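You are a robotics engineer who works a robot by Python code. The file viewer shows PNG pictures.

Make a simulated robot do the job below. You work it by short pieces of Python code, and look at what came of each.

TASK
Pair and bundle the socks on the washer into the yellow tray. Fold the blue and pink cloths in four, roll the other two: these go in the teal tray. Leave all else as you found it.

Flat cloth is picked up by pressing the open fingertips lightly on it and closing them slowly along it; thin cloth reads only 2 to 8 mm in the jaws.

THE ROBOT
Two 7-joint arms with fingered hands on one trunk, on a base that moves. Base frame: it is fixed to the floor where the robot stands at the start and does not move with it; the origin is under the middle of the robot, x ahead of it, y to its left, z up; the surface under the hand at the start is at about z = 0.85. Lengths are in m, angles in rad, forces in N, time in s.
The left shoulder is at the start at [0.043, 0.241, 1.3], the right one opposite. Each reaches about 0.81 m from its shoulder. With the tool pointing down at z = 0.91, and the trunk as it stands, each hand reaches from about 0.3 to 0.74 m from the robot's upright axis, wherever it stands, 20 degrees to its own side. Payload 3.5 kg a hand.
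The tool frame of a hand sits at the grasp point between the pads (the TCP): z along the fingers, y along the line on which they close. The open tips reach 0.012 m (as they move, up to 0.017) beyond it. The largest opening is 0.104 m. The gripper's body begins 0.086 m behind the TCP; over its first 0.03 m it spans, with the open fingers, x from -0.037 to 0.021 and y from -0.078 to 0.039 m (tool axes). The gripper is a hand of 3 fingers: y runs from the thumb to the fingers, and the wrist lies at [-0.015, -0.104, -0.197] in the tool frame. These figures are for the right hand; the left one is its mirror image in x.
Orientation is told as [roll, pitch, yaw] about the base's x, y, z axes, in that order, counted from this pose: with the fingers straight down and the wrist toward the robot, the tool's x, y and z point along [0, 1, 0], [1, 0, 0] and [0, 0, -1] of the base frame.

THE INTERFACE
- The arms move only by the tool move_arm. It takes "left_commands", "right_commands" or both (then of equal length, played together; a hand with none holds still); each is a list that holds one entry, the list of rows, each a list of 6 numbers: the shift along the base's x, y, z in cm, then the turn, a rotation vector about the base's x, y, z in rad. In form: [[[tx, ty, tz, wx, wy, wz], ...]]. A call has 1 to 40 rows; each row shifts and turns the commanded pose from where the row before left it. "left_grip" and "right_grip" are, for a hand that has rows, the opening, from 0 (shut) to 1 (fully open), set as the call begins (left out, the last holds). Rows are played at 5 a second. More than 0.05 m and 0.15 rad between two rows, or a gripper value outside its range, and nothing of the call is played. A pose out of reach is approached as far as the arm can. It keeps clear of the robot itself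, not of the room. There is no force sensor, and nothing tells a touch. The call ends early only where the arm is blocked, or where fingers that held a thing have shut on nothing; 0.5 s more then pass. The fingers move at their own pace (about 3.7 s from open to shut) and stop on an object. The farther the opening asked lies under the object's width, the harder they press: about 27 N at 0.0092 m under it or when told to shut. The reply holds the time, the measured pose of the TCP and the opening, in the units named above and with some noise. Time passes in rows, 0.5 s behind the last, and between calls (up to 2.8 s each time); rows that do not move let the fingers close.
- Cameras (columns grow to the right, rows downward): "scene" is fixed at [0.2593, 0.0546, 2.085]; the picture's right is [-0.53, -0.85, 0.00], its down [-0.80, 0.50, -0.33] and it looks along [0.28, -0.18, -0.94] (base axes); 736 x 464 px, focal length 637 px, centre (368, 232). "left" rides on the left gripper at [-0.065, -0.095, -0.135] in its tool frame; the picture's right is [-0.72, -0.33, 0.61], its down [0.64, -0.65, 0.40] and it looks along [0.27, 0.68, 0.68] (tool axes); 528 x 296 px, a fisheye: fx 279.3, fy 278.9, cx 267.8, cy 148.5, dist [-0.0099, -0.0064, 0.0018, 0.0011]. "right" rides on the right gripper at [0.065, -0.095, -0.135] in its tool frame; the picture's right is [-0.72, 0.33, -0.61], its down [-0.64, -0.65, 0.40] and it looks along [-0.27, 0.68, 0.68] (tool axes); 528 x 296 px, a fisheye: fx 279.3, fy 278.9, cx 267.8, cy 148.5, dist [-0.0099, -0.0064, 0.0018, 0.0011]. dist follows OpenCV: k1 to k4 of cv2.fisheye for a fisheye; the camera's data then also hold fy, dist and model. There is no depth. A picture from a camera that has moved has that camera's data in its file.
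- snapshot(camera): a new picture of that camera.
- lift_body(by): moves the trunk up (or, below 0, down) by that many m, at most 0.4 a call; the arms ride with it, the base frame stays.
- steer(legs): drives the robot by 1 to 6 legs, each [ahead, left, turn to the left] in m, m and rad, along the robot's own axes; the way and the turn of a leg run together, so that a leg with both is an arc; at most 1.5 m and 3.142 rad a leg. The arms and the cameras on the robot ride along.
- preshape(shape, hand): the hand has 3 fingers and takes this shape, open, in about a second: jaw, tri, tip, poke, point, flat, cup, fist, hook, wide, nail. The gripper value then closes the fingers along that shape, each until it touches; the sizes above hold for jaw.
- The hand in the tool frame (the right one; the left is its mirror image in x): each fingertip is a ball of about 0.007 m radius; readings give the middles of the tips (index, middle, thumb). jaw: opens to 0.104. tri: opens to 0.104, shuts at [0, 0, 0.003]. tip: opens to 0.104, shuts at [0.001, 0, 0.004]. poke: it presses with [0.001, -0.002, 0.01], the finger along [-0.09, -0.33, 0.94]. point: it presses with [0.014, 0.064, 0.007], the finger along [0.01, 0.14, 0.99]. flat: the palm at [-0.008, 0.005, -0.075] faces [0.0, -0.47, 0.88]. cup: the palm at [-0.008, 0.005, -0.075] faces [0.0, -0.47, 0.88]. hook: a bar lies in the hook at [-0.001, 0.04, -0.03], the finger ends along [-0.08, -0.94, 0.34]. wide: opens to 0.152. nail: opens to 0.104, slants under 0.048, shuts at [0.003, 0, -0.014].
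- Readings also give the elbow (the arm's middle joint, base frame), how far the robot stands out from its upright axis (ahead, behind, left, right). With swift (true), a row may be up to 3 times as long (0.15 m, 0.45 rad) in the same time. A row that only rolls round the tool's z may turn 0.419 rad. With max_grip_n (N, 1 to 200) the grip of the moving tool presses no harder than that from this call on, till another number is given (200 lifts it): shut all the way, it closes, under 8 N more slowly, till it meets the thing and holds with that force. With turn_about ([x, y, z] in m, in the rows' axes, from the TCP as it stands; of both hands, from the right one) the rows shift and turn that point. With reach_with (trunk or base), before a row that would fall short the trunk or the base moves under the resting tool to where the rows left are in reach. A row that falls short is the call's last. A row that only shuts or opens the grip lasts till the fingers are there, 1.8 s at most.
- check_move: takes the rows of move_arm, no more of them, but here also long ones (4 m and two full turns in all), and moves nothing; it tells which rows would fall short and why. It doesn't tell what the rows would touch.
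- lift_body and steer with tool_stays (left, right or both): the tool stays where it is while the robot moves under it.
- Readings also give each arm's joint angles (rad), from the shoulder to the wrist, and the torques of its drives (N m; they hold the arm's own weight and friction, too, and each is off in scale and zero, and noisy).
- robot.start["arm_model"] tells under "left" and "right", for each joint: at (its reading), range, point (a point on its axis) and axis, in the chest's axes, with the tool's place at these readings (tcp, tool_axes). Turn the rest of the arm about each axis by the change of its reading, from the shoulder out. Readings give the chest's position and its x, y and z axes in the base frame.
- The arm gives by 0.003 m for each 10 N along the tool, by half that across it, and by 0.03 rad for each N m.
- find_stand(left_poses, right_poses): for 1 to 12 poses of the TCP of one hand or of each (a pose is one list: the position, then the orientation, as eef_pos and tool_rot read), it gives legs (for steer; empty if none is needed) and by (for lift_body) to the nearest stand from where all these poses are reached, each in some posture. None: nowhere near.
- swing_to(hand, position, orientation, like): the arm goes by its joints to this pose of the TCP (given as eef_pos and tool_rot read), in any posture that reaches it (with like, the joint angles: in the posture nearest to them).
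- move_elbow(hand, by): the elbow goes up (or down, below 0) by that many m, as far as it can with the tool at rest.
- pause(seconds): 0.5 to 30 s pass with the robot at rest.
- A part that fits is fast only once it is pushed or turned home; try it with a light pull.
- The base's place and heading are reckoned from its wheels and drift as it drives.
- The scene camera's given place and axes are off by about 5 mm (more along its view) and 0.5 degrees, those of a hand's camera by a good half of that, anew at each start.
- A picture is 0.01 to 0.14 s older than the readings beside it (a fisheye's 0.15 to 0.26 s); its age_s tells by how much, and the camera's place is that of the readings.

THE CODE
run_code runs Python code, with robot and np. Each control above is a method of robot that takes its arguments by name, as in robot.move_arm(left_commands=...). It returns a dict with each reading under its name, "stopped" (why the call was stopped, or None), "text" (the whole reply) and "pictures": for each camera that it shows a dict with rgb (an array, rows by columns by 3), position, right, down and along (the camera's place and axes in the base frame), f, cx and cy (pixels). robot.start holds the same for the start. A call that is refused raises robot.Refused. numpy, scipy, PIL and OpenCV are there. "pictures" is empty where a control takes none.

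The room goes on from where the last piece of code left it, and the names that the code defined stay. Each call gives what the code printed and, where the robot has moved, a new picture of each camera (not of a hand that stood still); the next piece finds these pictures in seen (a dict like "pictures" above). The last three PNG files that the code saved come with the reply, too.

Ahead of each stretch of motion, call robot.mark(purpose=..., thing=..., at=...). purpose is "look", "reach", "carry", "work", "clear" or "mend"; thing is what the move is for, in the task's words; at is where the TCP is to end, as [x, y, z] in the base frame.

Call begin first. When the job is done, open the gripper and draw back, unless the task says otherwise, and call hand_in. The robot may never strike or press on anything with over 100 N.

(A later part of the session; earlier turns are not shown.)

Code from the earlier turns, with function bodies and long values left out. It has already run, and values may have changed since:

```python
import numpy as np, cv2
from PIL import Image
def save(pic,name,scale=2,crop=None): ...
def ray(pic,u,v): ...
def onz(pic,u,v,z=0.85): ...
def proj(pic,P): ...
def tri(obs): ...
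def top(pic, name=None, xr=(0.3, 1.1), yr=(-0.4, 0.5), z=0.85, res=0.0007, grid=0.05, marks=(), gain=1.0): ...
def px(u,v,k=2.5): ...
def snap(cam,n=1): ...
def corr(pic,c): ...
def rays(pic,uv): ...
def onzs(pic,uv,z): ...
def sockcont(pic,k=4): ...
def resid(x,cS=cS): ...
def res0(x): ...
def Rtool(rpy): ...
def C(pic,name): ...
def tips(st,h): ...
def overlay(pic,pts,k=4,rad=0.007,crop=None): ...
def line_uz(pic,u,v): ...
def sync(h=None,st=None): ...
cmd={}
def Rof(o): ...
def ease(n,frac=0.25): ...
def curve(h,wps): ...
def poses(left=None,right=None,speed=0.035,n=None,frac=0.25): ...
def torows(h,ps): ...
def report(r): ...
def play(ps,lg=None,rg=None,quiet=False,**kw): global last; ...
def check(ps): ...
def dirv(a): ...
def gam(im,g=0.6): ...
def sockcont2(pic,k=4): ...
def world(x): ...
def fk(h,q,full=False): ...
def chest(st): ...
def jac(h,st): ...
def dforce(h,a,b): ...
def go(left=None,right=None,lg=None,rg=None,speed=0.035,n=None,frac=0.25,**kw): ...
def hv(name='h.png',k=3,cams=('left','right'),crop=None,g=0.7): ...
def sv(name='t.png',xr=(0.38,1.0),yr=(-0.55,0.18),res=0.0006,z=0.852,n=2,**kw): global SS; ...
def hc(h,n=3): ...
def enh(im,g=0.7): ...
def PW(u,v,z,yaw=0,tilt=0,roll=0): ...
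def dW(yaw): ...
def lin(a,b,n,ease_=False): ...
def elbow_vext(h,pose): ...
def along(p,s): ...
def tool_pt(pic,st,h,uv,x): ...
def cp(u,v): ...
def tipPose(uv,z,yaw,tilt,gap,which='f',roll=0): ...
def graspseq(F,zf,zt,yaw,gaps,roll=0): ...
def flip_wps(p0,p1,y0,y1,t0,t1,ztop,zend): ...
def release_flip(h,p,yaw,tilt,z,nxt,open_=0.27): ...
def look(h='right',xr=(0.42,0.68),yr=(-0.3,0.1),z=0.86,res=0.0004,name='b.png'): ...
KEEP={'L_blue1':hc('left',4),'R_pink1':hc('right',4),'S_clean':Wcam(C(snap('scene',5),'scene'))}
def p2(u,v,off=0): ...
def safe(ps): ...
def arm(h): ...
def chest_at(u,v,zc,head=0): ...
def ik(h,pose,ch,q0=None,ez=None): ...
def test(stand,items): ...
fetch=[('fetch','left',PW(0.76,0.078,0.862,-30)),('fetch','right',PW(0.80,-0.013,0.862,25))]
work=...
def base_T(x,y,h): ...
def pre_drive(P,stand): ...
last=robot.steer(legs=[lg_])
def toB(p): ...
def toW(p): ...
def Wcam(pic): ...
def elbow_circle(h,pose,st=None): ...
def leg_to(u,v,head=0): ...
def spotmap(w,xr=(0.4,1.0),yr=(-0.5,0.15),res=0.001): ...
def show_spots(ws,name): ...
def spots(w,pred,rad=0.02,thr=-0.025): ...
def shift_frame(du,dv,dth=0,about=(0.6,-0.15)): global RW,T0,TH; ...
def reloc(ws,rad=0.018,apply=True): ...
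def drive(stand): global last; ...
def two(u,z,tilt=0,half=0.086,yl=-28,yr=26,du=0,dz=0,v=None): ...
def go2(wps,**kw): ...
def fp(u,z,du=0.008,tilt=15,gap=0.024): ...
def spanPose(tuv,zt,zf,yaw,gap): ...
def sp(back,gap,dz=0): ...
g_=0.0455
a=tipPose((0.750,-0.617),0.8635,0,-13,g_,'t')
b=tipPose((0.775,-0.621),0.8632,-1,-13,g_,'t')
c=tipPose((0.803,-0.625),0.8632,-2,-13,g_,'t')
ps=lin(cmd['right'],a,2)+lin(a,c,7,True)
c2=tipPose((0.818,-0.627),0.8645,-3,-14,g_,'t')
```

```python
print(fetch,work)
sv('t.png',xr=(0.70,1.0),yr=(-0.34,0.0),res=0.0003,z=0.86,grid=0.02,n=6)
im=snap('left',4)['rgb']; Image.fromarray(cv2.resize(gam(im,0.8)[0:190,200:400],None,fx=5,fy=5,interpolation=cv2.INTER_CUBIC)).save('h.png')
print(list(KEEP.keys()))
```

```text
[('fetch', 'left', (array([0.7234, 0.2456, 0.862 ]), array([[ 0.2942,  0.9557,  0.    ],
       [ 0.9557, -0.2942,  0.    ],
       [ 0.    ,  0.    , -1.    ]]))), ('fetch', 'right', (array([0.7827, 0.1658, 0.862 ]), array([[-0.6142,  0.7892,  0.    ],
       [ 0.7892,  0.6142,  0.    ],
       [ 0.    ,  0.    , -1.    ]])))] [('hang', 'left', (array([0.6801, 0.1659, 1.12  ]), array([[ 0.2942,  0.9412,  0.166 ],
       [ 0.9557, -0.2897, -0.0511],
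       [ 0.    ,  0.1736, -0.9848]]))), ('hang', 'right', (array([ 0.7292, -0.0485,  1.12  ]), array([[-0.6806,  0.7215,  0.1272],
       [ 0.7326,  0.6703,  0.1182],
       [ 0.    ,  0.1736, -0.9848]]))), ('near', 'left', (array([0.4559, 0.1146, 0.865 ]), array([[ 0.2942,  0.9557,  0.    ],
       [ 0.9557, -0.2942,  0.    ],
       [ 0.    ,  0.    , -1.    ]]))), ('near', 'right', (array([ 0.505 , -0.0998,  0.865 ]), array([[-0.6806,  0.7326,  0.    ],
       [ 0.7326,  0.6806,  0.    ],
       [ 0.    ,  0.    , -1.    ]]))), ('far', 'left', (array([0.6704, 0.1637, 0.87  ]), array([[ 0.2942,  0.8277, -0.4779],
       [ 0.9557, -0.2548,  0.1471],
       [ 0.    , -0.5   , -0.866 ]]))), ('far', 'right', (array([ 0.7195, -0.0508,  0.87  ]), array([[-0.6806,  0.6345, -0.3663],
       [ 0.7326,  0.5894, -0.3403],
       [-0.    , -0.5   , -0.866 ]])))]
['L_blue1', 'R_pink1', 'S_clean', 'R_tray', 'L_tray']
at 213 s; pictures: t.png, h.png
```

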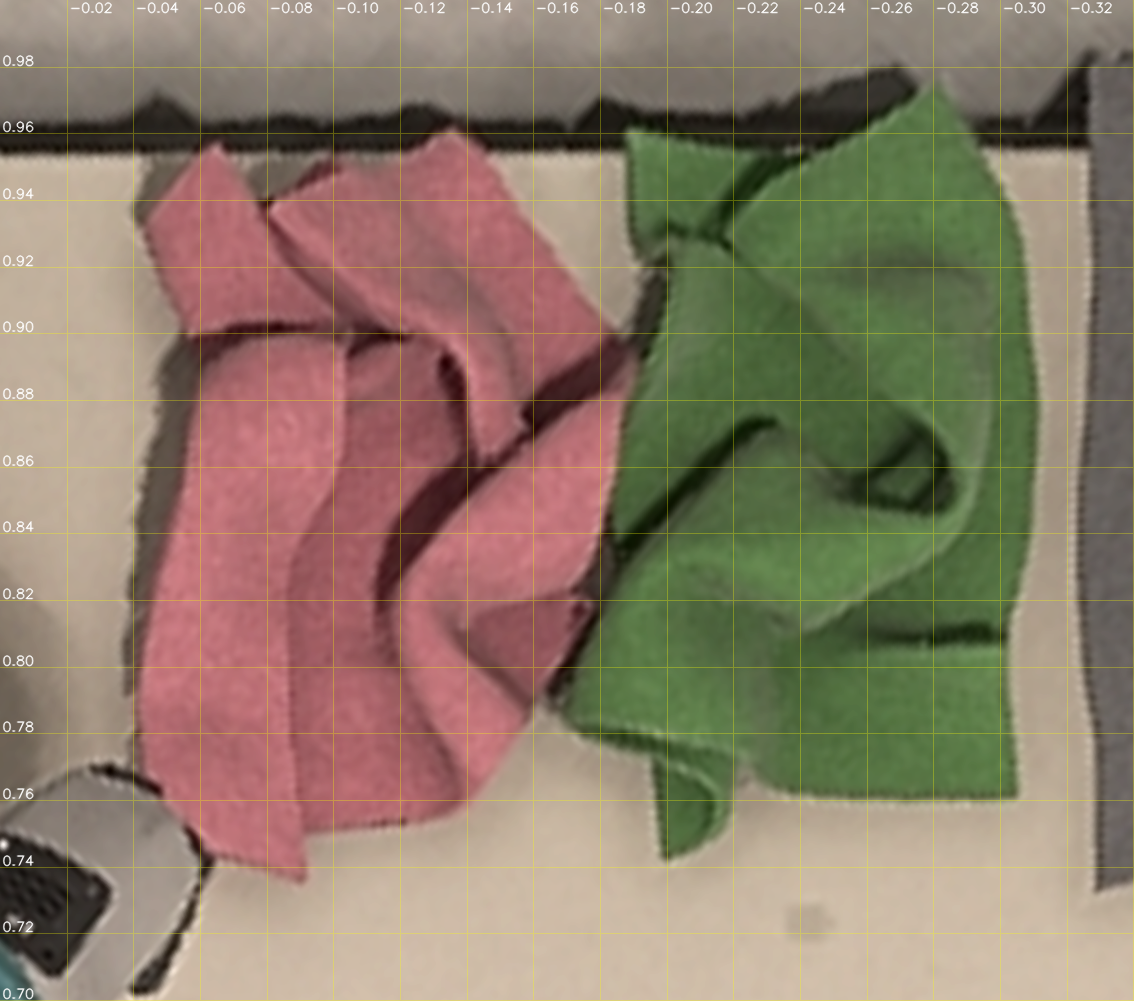

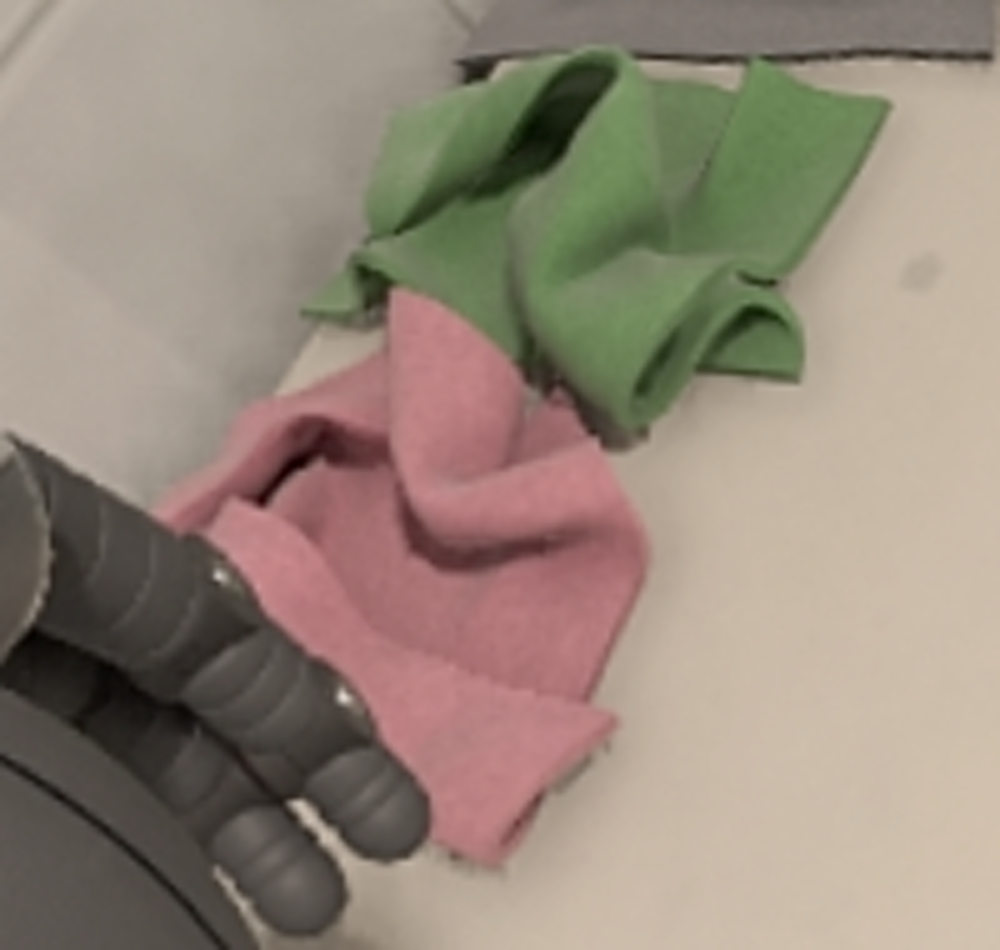

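```python
ims=[]
for k_ in ['L_blue1','R_pink1']:
    w=KEEP[k_]; print(k_,w['position'] if 'position' in w else w.keys())
    ims.append(cv2.resize(gam(w['rgb'],0.8),None,fx=3,fy=3,interpolation=cv2.INTER_CUBIC))
Image.fromarray(ims[0]).save('h.png'); Image.fromarray(ims[1]).save('b.png')
```

```text
L_blue1 [0.6769 0.1251 1.1544]
R_pink1 [ 0.5809 -0.262   1.1953]
at 213 s; pictures: h.png, b.png
```

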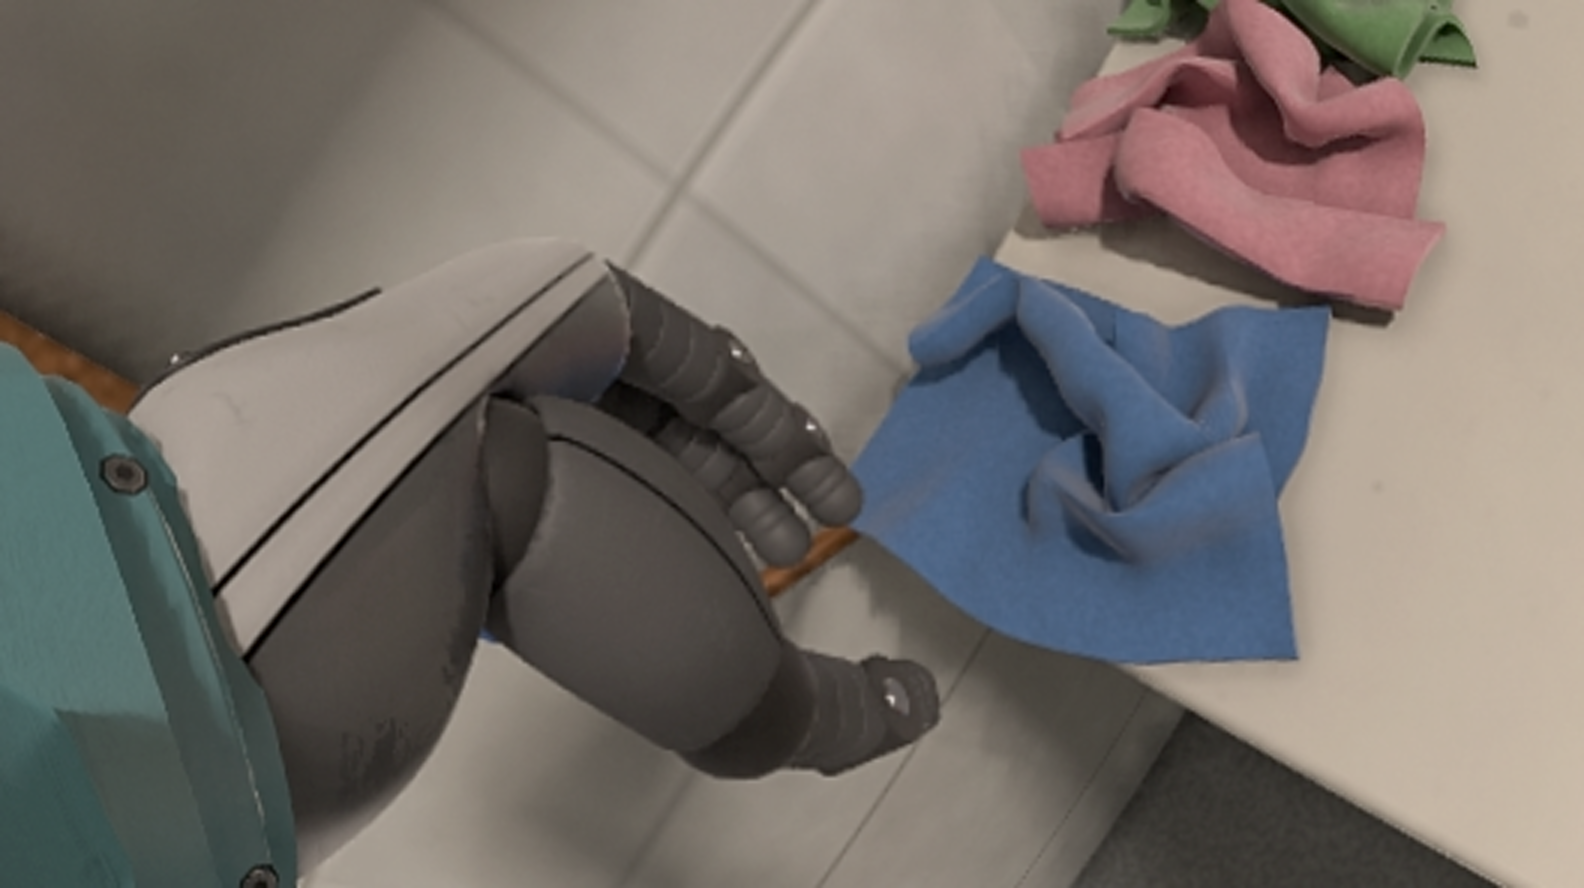

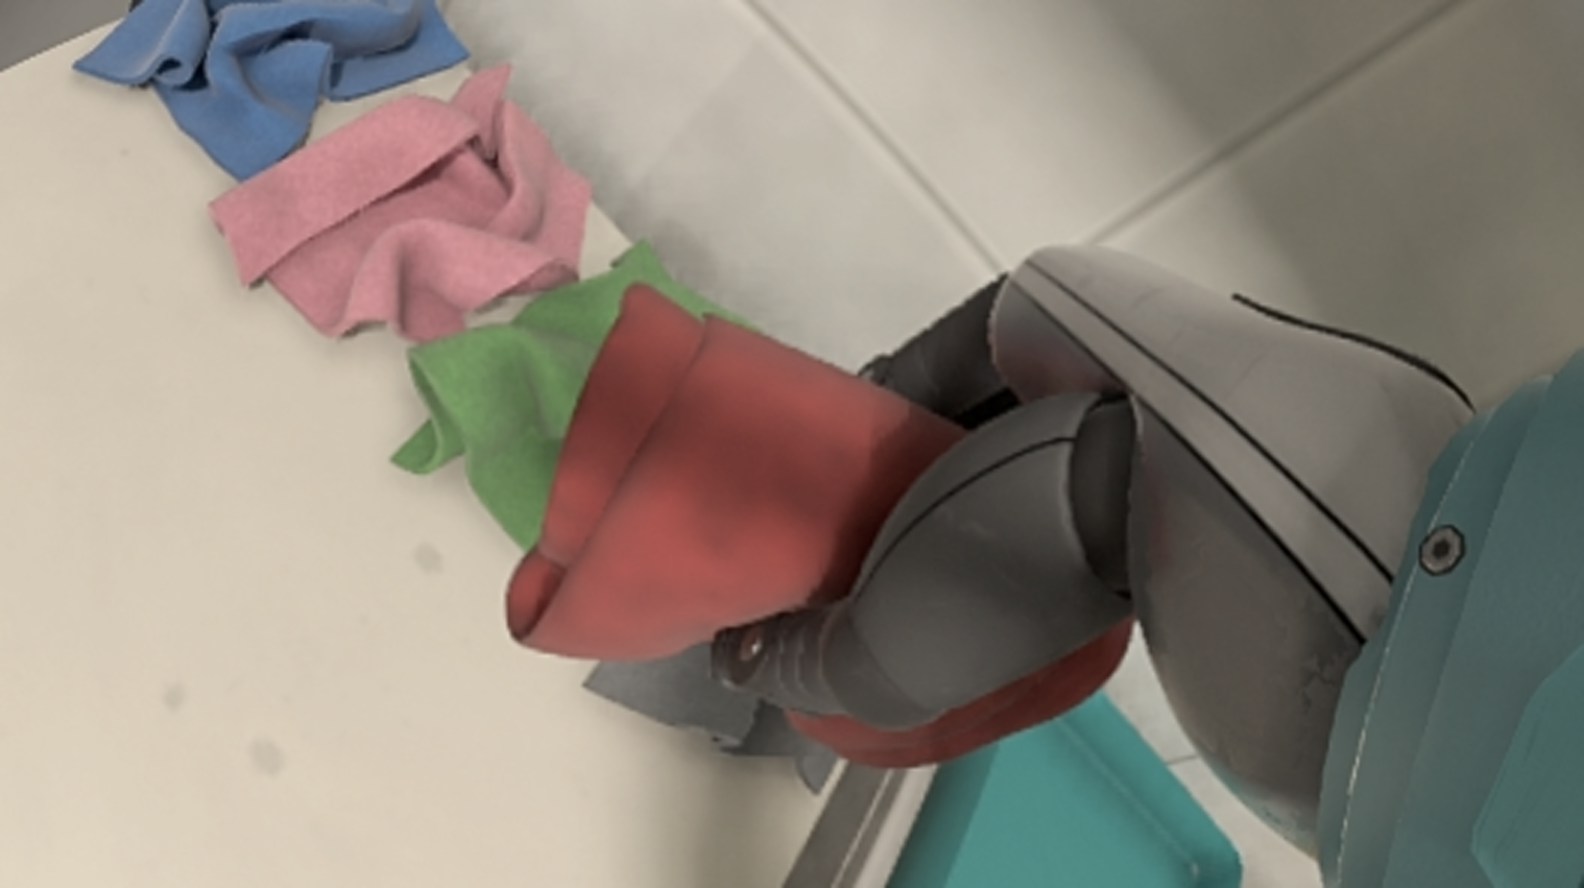

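```python
seq=graspseq((0.790,-0.072),0.8655,0.8585,-10,np.linspace(0.043,0.006,7))
pre=(seq[0][0]+[0,0,0.03],seq[0][1])
Rw_=[PW(0.838,-0.627,0.915,-2,-14),PW(0.76,-0.56,0.985,10,-10),PW(0.62,-0.38,0.995,30,-5),PW(0.57,-0.31,0.97,40,0)]
Lw_=[PW(0.66,-0.03,0.98,-22,-2),PW(0.71,-0.05,0.95,-15,-5),(pre[0]+[-0.005,0,0.02],pre[1]),pre]
ps=poses(Lw_,Rw_); print(check(ps))
robot.mark(purpose='reach',thing='pink cloth',at=[float(x) for x in pre[0]])
play(safe(ps),lg=0.415,rg=0.44)
sv('t.png',xr=(0.62,1.0),yr=(-0.9,-0.5),res=0.0005,z=0.865,grid=0.02)
w=look('left',xr=(0.68,0.92),yr=(-0.24,0.02),z=0.862,res=0.0003)
hv('h.png',2)
```

```text
every row is in reach
left fingertips at the last pose, as now bent (base frame): [[0.782, 0.107, 0.895], [0.781, 0.124, 0.895], [0.725, 0.11, 0.889]]
right fingertips at the last pose, as now bent (base frame): [[0.635, -0.143, 0.967], [0.649, -0.153, 0.967], [0.603, -0.195, 0.968]]
t 217.4 stopped None
  l [0.7542 0.1117 0.8955] W [ 0.762  -0.0657] err mm [0.  1.3 0. ] rot [-0.     0.003  0.004] gap 0.0434 tipz [0.8953 0.8945 0.889 ] tq [15.17, 0.64, 6.71, 1.6, -0.29, 0.51, 0.08]
  r [ 0.6221 -0.1704  0.9698] W [ 0.5694 -0.3105] err mm [-0.5 -0.7 -0.2] rot [-0.    -0.004  0.002] gap 0.0463 tipz [0.9652 0.9651 0.9666] tq [11.69, 0.04, 6.0, 0.83, -0.31, 0.46, 0.05]
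  rows 18 wall 7 s
at 217 s; pictures: scene, right, left, t.png, b.png, h.png
```

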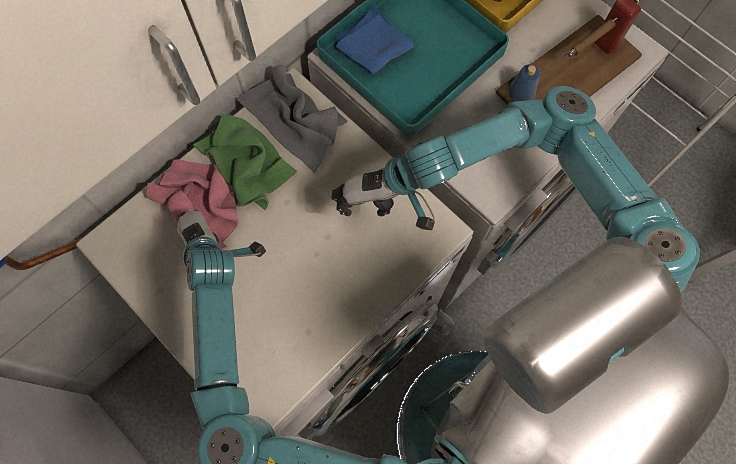

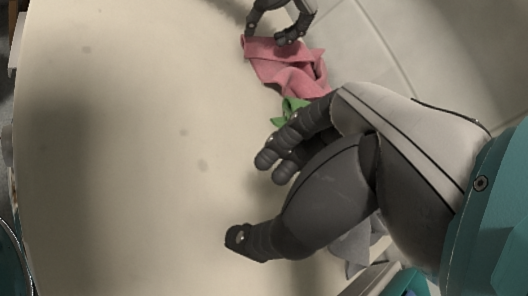

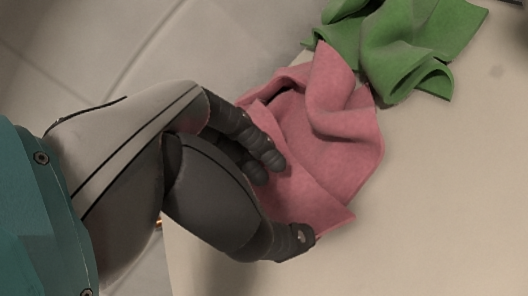

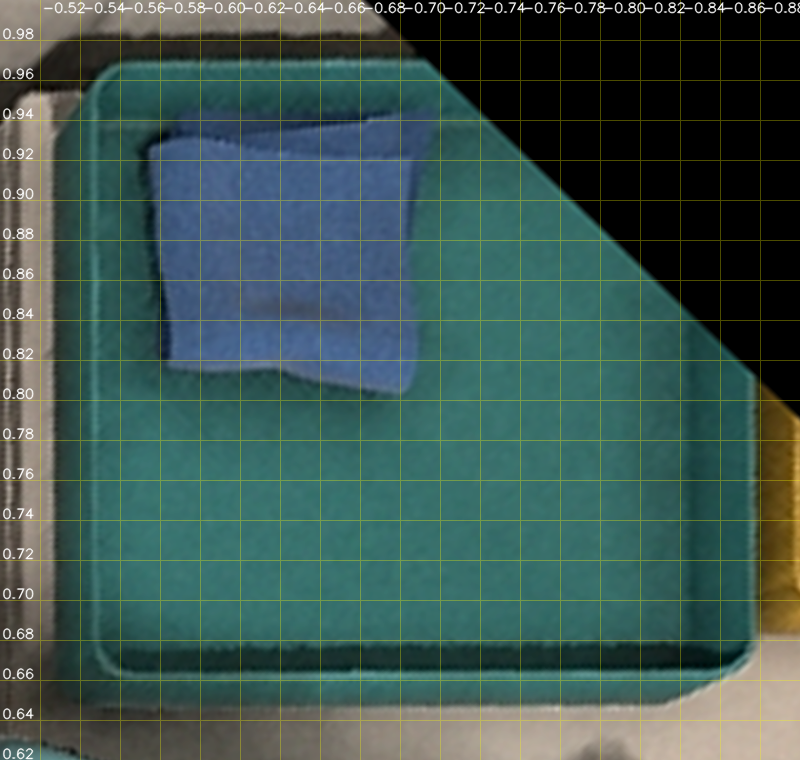

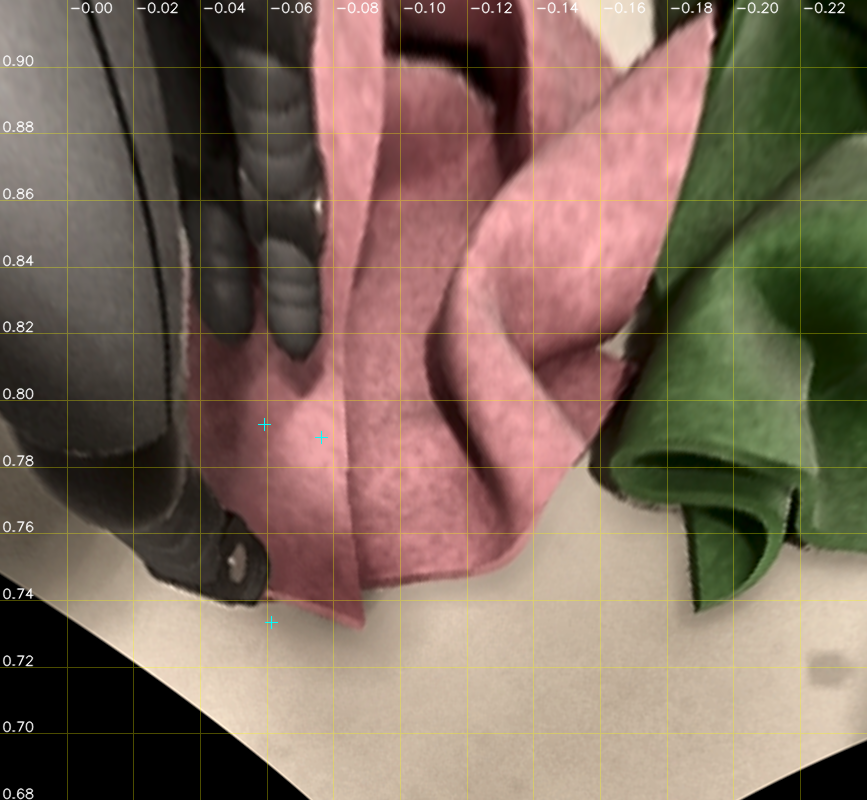

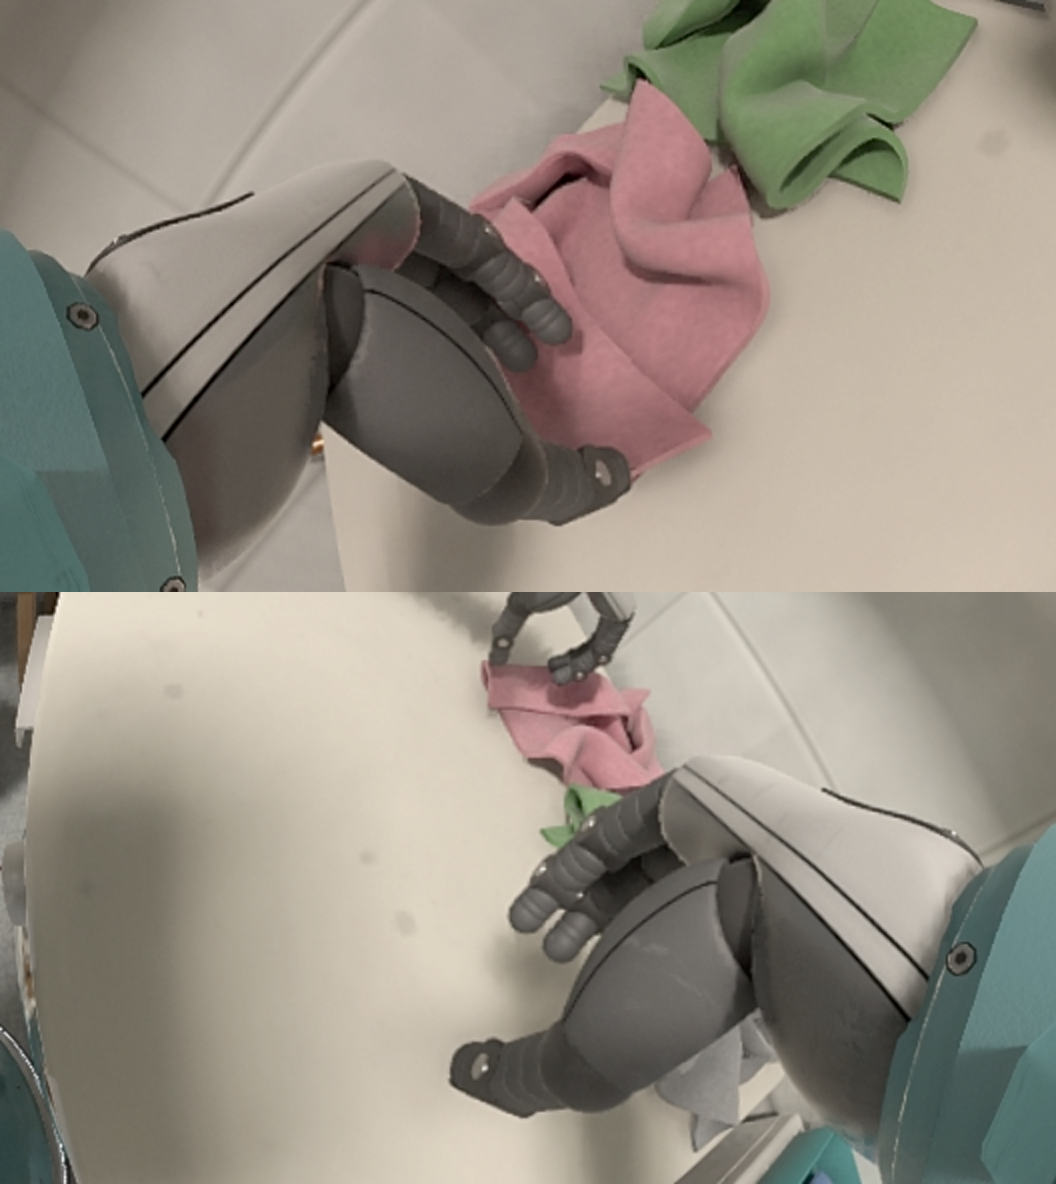

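```python
seq=graspseq((0.786,-0.070),0.8650,0.8588,-10,np.linspace(0.043,0.006,7))
robot.mark(purpose='reach',thing='pink cloth',at=[float(x) for x in seq[-1][0]])
play(safe({'left':lin(cmd['left'],seq[0],4,True)}))
play({'left':seq[1:]+[seq[-1]]*2},lg=0,max_grip_n=14)
print(last['left_fingertips'])
hv('h.png',2)
```

```text
t 218.5 stopped None
  l [0.7499 0.1118 0.8655] W [ 0.7579 -0.0647] err mm [0.  0.4 0.1] rot [-0.002  0.001  0.004] gap 0.0435 tipz [0.8649 0.8641 0.8593] tq [14.79, 0.91, 6.27, 1.34, -0.31, 0.45, 0.1]
  r [ 0.6222 -0.1704  0.9699] W [ 0.5695 -0.3106] err mm [-0.4 -0.7 -0.1] rot [-0.    -0.004  0.002] gap 0.0463 tipz [0.9653 0.9652 0.9667] tq [12.23, 0.29, 6.14, 0.68, -0.26, 0.4, 0.0]
  rows 4 wall 2 s
t 220.6 stopped None
  l [0.7674 0.113  0.8677] W [ 0.7752 -0.0675] err mm [-0.5  0.6  2.5] rot [-0.004 -0.003  0.003] gap 0.0 tipz [0.8663 0.864  0.8598] tq [12.37, 1.31, 4.9, 1.44, -0.08, 0.08, 0.02]
  r [ 0.622  -0.1706  0.97  ] W [ 0.5693 -0.3107] err mm [-0.6 -0.9 -0. ] rot [ 0.001 -0.005  0.002] gap 0.0463 tipz [0.9655 0.9654 0.9668] tq [11.98, 0.13, 5.97, 0.58, -0.27, 0.39, 0.02]
  rows 8 wall 8 s
[[-0.0057, 0.0077, 0.004], [0.0125, 0.0057, 0.0057], [-0.0005, -0.014, 0.0037]]
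at 221 s; pictures: scene, left, h.png
```

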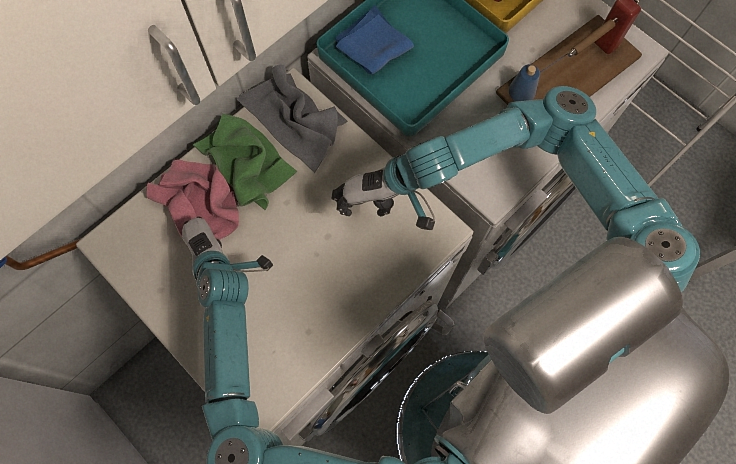

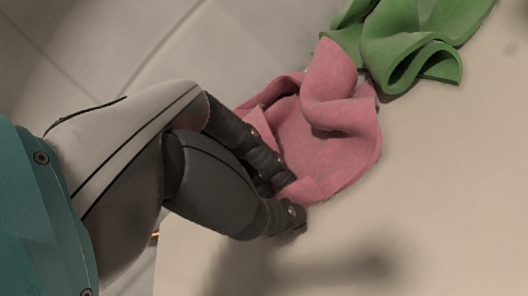

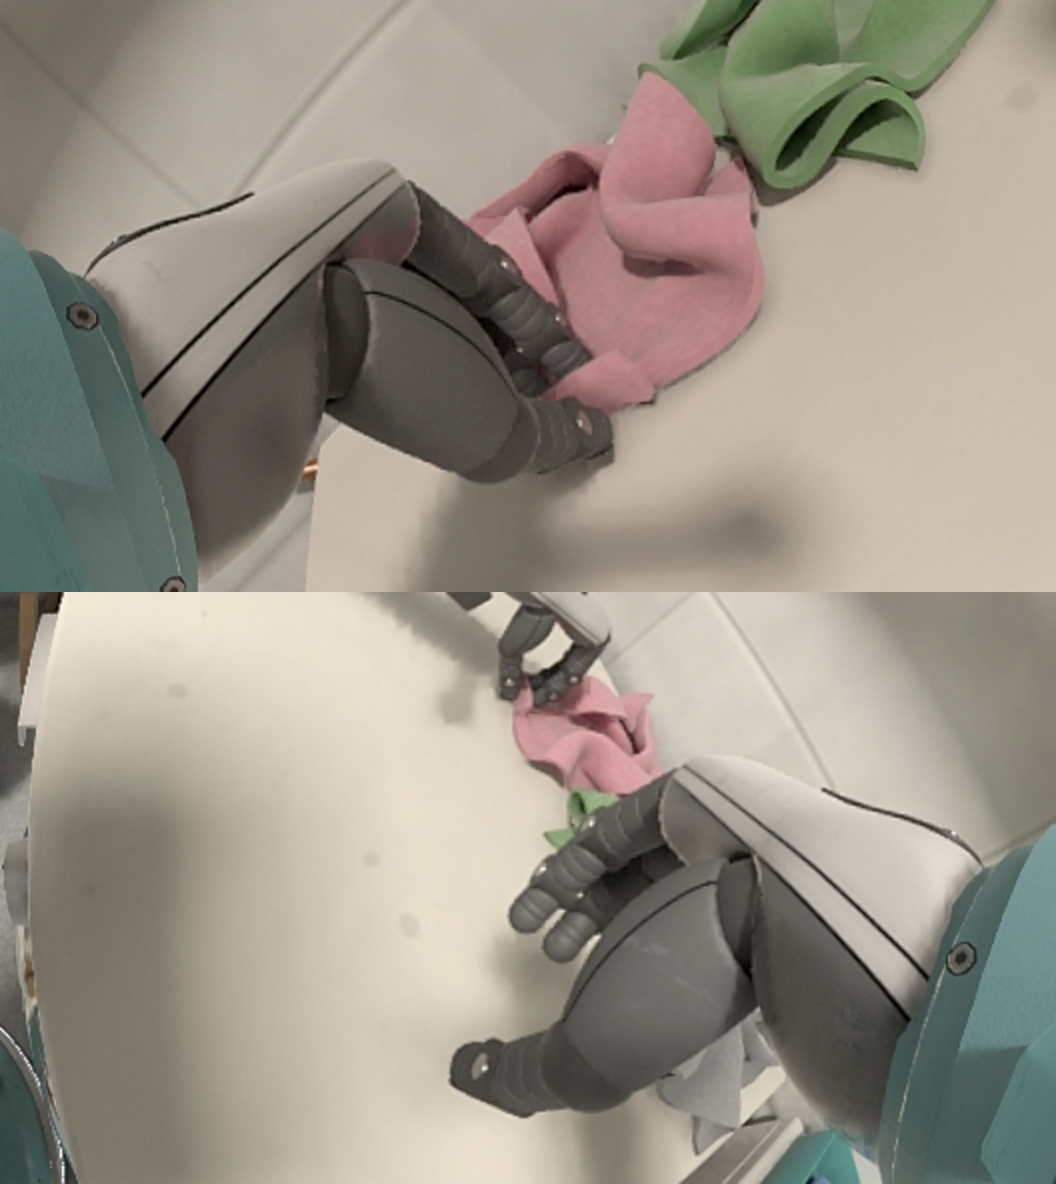

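```python
W_=[PW(0.755,-0.055,0.90,-12,-12),PW(0.71,-0.035,0.98,-18,-5),PW(0.665,-0.03,1.045,-25,0)]
robot.mark(purpose='work',thing='pink cloth',at=[float(x) for x in W_[-1][0]])
go(W_,None,speed=0.03)
print(last['left_fingertips'])
sv('t.png',xr=(0.5,1.0),yr=(-0.4,0.12),res=0.0006,z=0.86,grid=0.05)
hv('h.png',2)
```

```text
t 222.9 stopped None
  l [0.6502 0.1258 1.0456] W [ 0.6639 -0.0284] err mm [-1.4  1.3  0.6] rot [ 0.001 -0.004 -0.001] gap 0.0 tipz [1.041  1.0412 1.0412] tq [13.34, 0.39, 7.12, 0.04, -0.03, 0.48, 0.04]
  r [ 0.6221 -0.1705  0.9699] W [ 0.5694 -0.3106] err mm [-0.5 -0.8 -0.1] rot [ 0.    -0.003  0.002] gap 0.0463 tipz [0.9653 0.9652 0.9667] tq [12.31, -0.06, 6.02, 0.55, -0.27, 0.36, 0.03]
  rows 9 wall 8 s
[[-0.0048, 0.0062, 0.0046], [0.012, 0.0042, 0.0044], [-0.0004, -0.0133, 0.0043]]
at 223 s; pictures: scene, left, t.png, h.png
```

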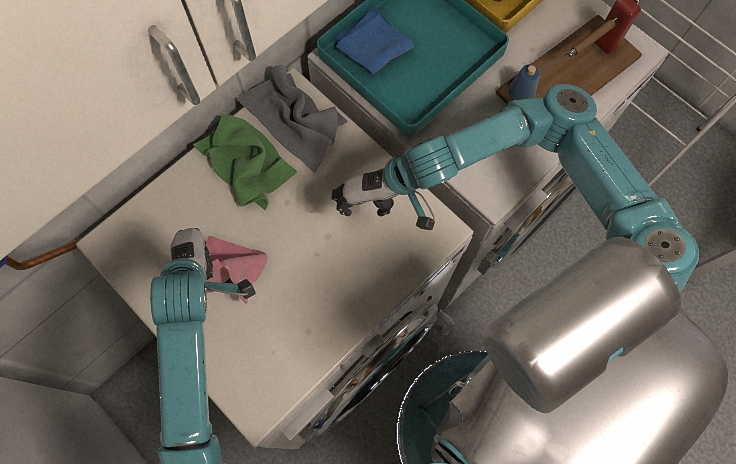

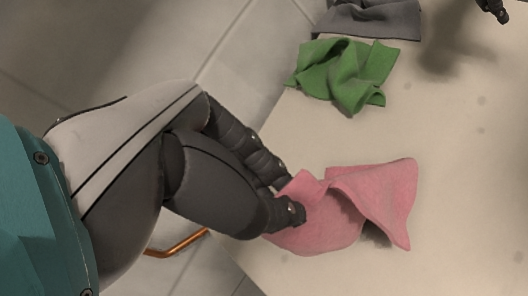

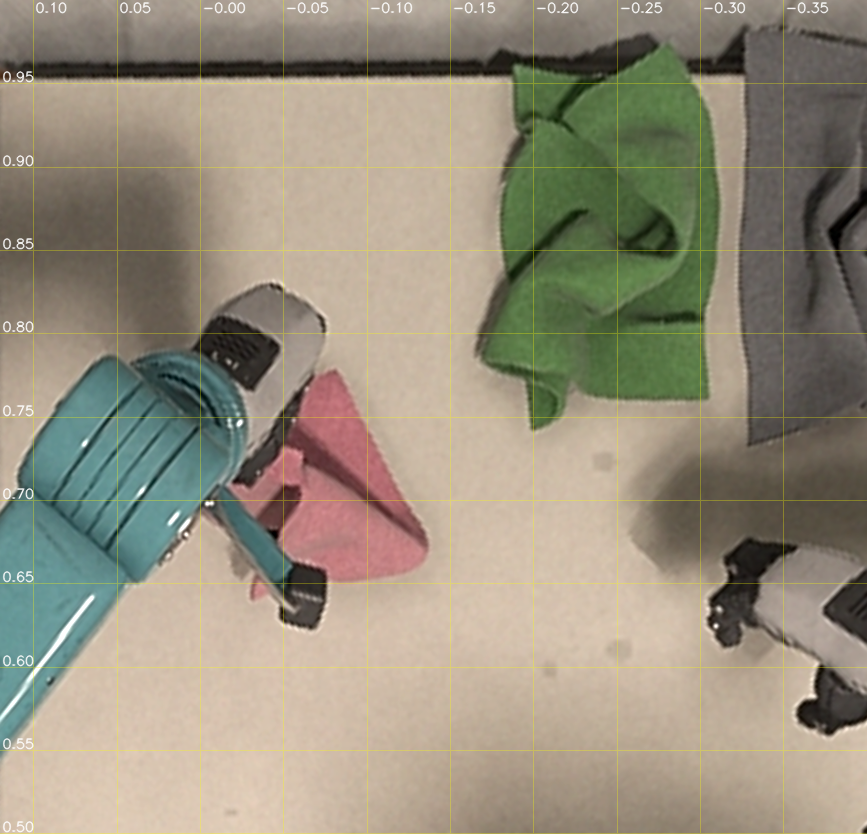

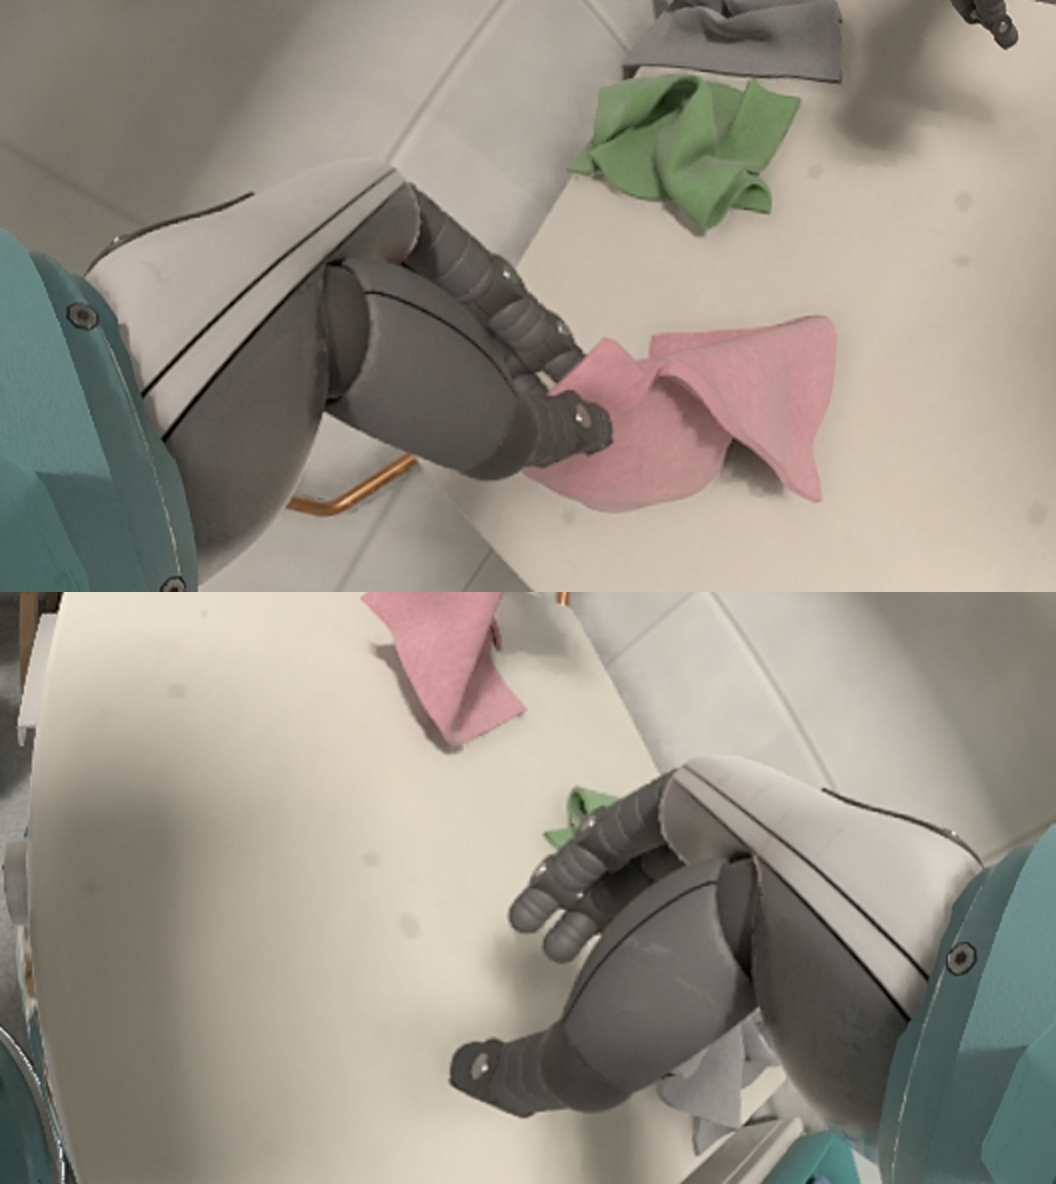

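```python
W_=[PW(0.645,0.0,1.015,-15,0),PW(0.61,0.035,0.975,-8,0)]
print([round(elbow_vext('left',p),3) for p in W_+[PW(0.53,0.07,0.89,-10,10),PW(0.53,0.07,0.89,0,10)]])
robot.mark(purpose='work',thing='pink cloth',at=[float(x) for x in W_[-1][0]])
go(W_,None,speed=0.022)
sv('t.png',xr=(0.45,0.95),yr=(-0.4,0.12),res=0.0006,z=0.86,grid=0.05)
hv('h.png',2)
```

```text
[np.float64(0.207), np.float64(0.231), np.float64(0.25), np.float64(0.249)]
t 225.1 stopped None
  l [0.5824 0.1764 0.9748] W [0.6094 0.0362] err mm [-0.9  1.1 -0.2] rot [ 0.  0. -0.] gap 0.0 tipz [0.9702 0.9704 0.971 ] tq [9.97, 1.34, 7.23, 0.14, -0.37, 0.51, 0.08]
  r [ 0.6221 -0.1705  0.9699] W [ 0.5694 -0.3106] err mm [-0.5 -0.8 -0.1] rot [ 0.002 -0.004  0.002] gap 0.0463 tipz [0.9654 0.9652 0.9667] tq [12.17, -0.13, 5.99, 0.55, -0.25, 0.35, 0.02]
  rows 7 wall 5 s
at 225 s; pictures: scene, left, t.png, h.png
```

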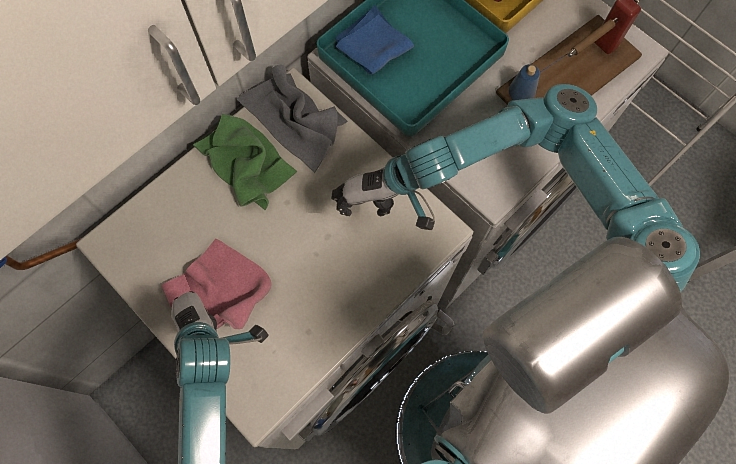

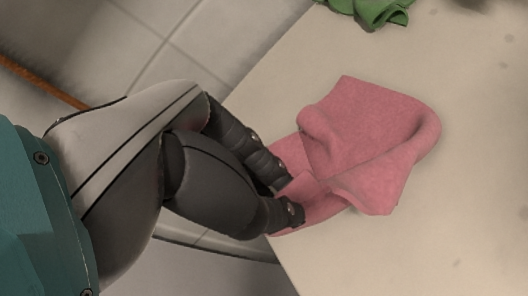

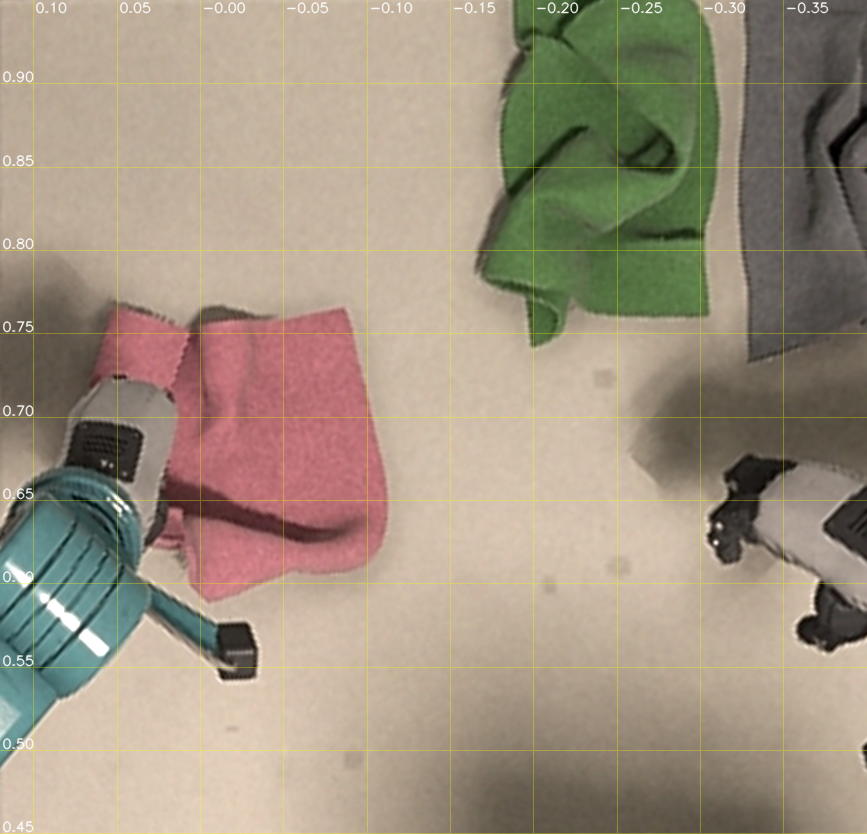

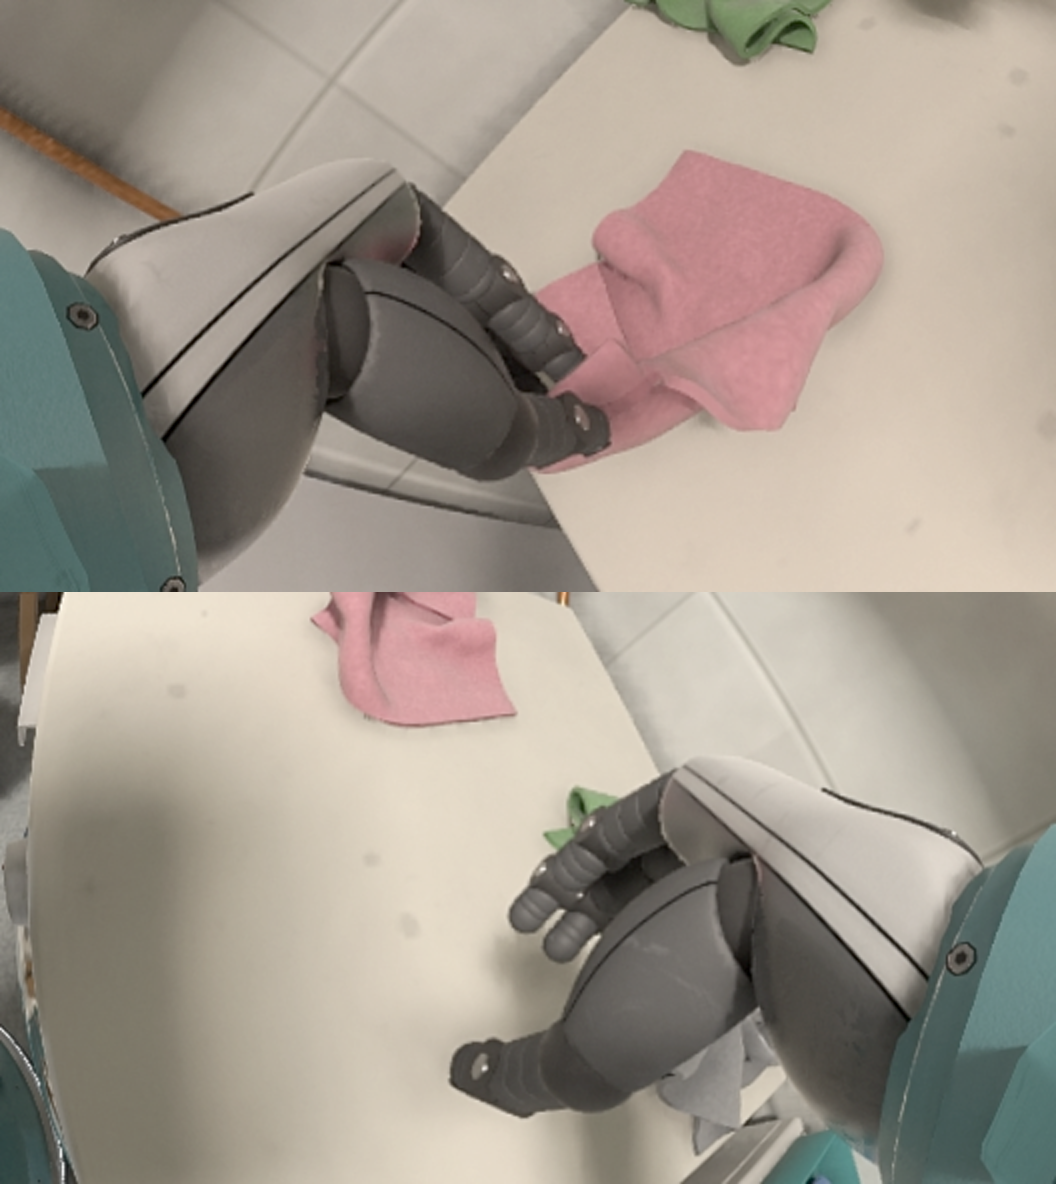

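```python
Lw=hc('left',5); Rw=hc('right',5); SS=Wcam(C(snap('scene',5),'scene'))
def zoom(w,box,k,name=None,g=0.85):
    im=cv2.resize(gam(w['rgb'],g)[box[1]:box[3],box[0]:box[2]],None,fx=k,fy=k,interpolation=cv2.INTER_CUBIC)
    if name: Image.fromarray(im).save(name)
    return im
def unz(x,y,box,k): return (box[0]+(x+0.5)/k-0.5,box[1]+(y+0.5)/k-0.5)
bL=(250,60,460,250); bR=(140,0,280,80); bS=(150,225,290,345)
zoom(Lw,bL,5,'h.png'); zoom(Rw,bR,8,'b.png'); zoom(SS,bS,8,'t.png');
```

```text
at 225 s; pictures: h.png, b.png, t.png
```

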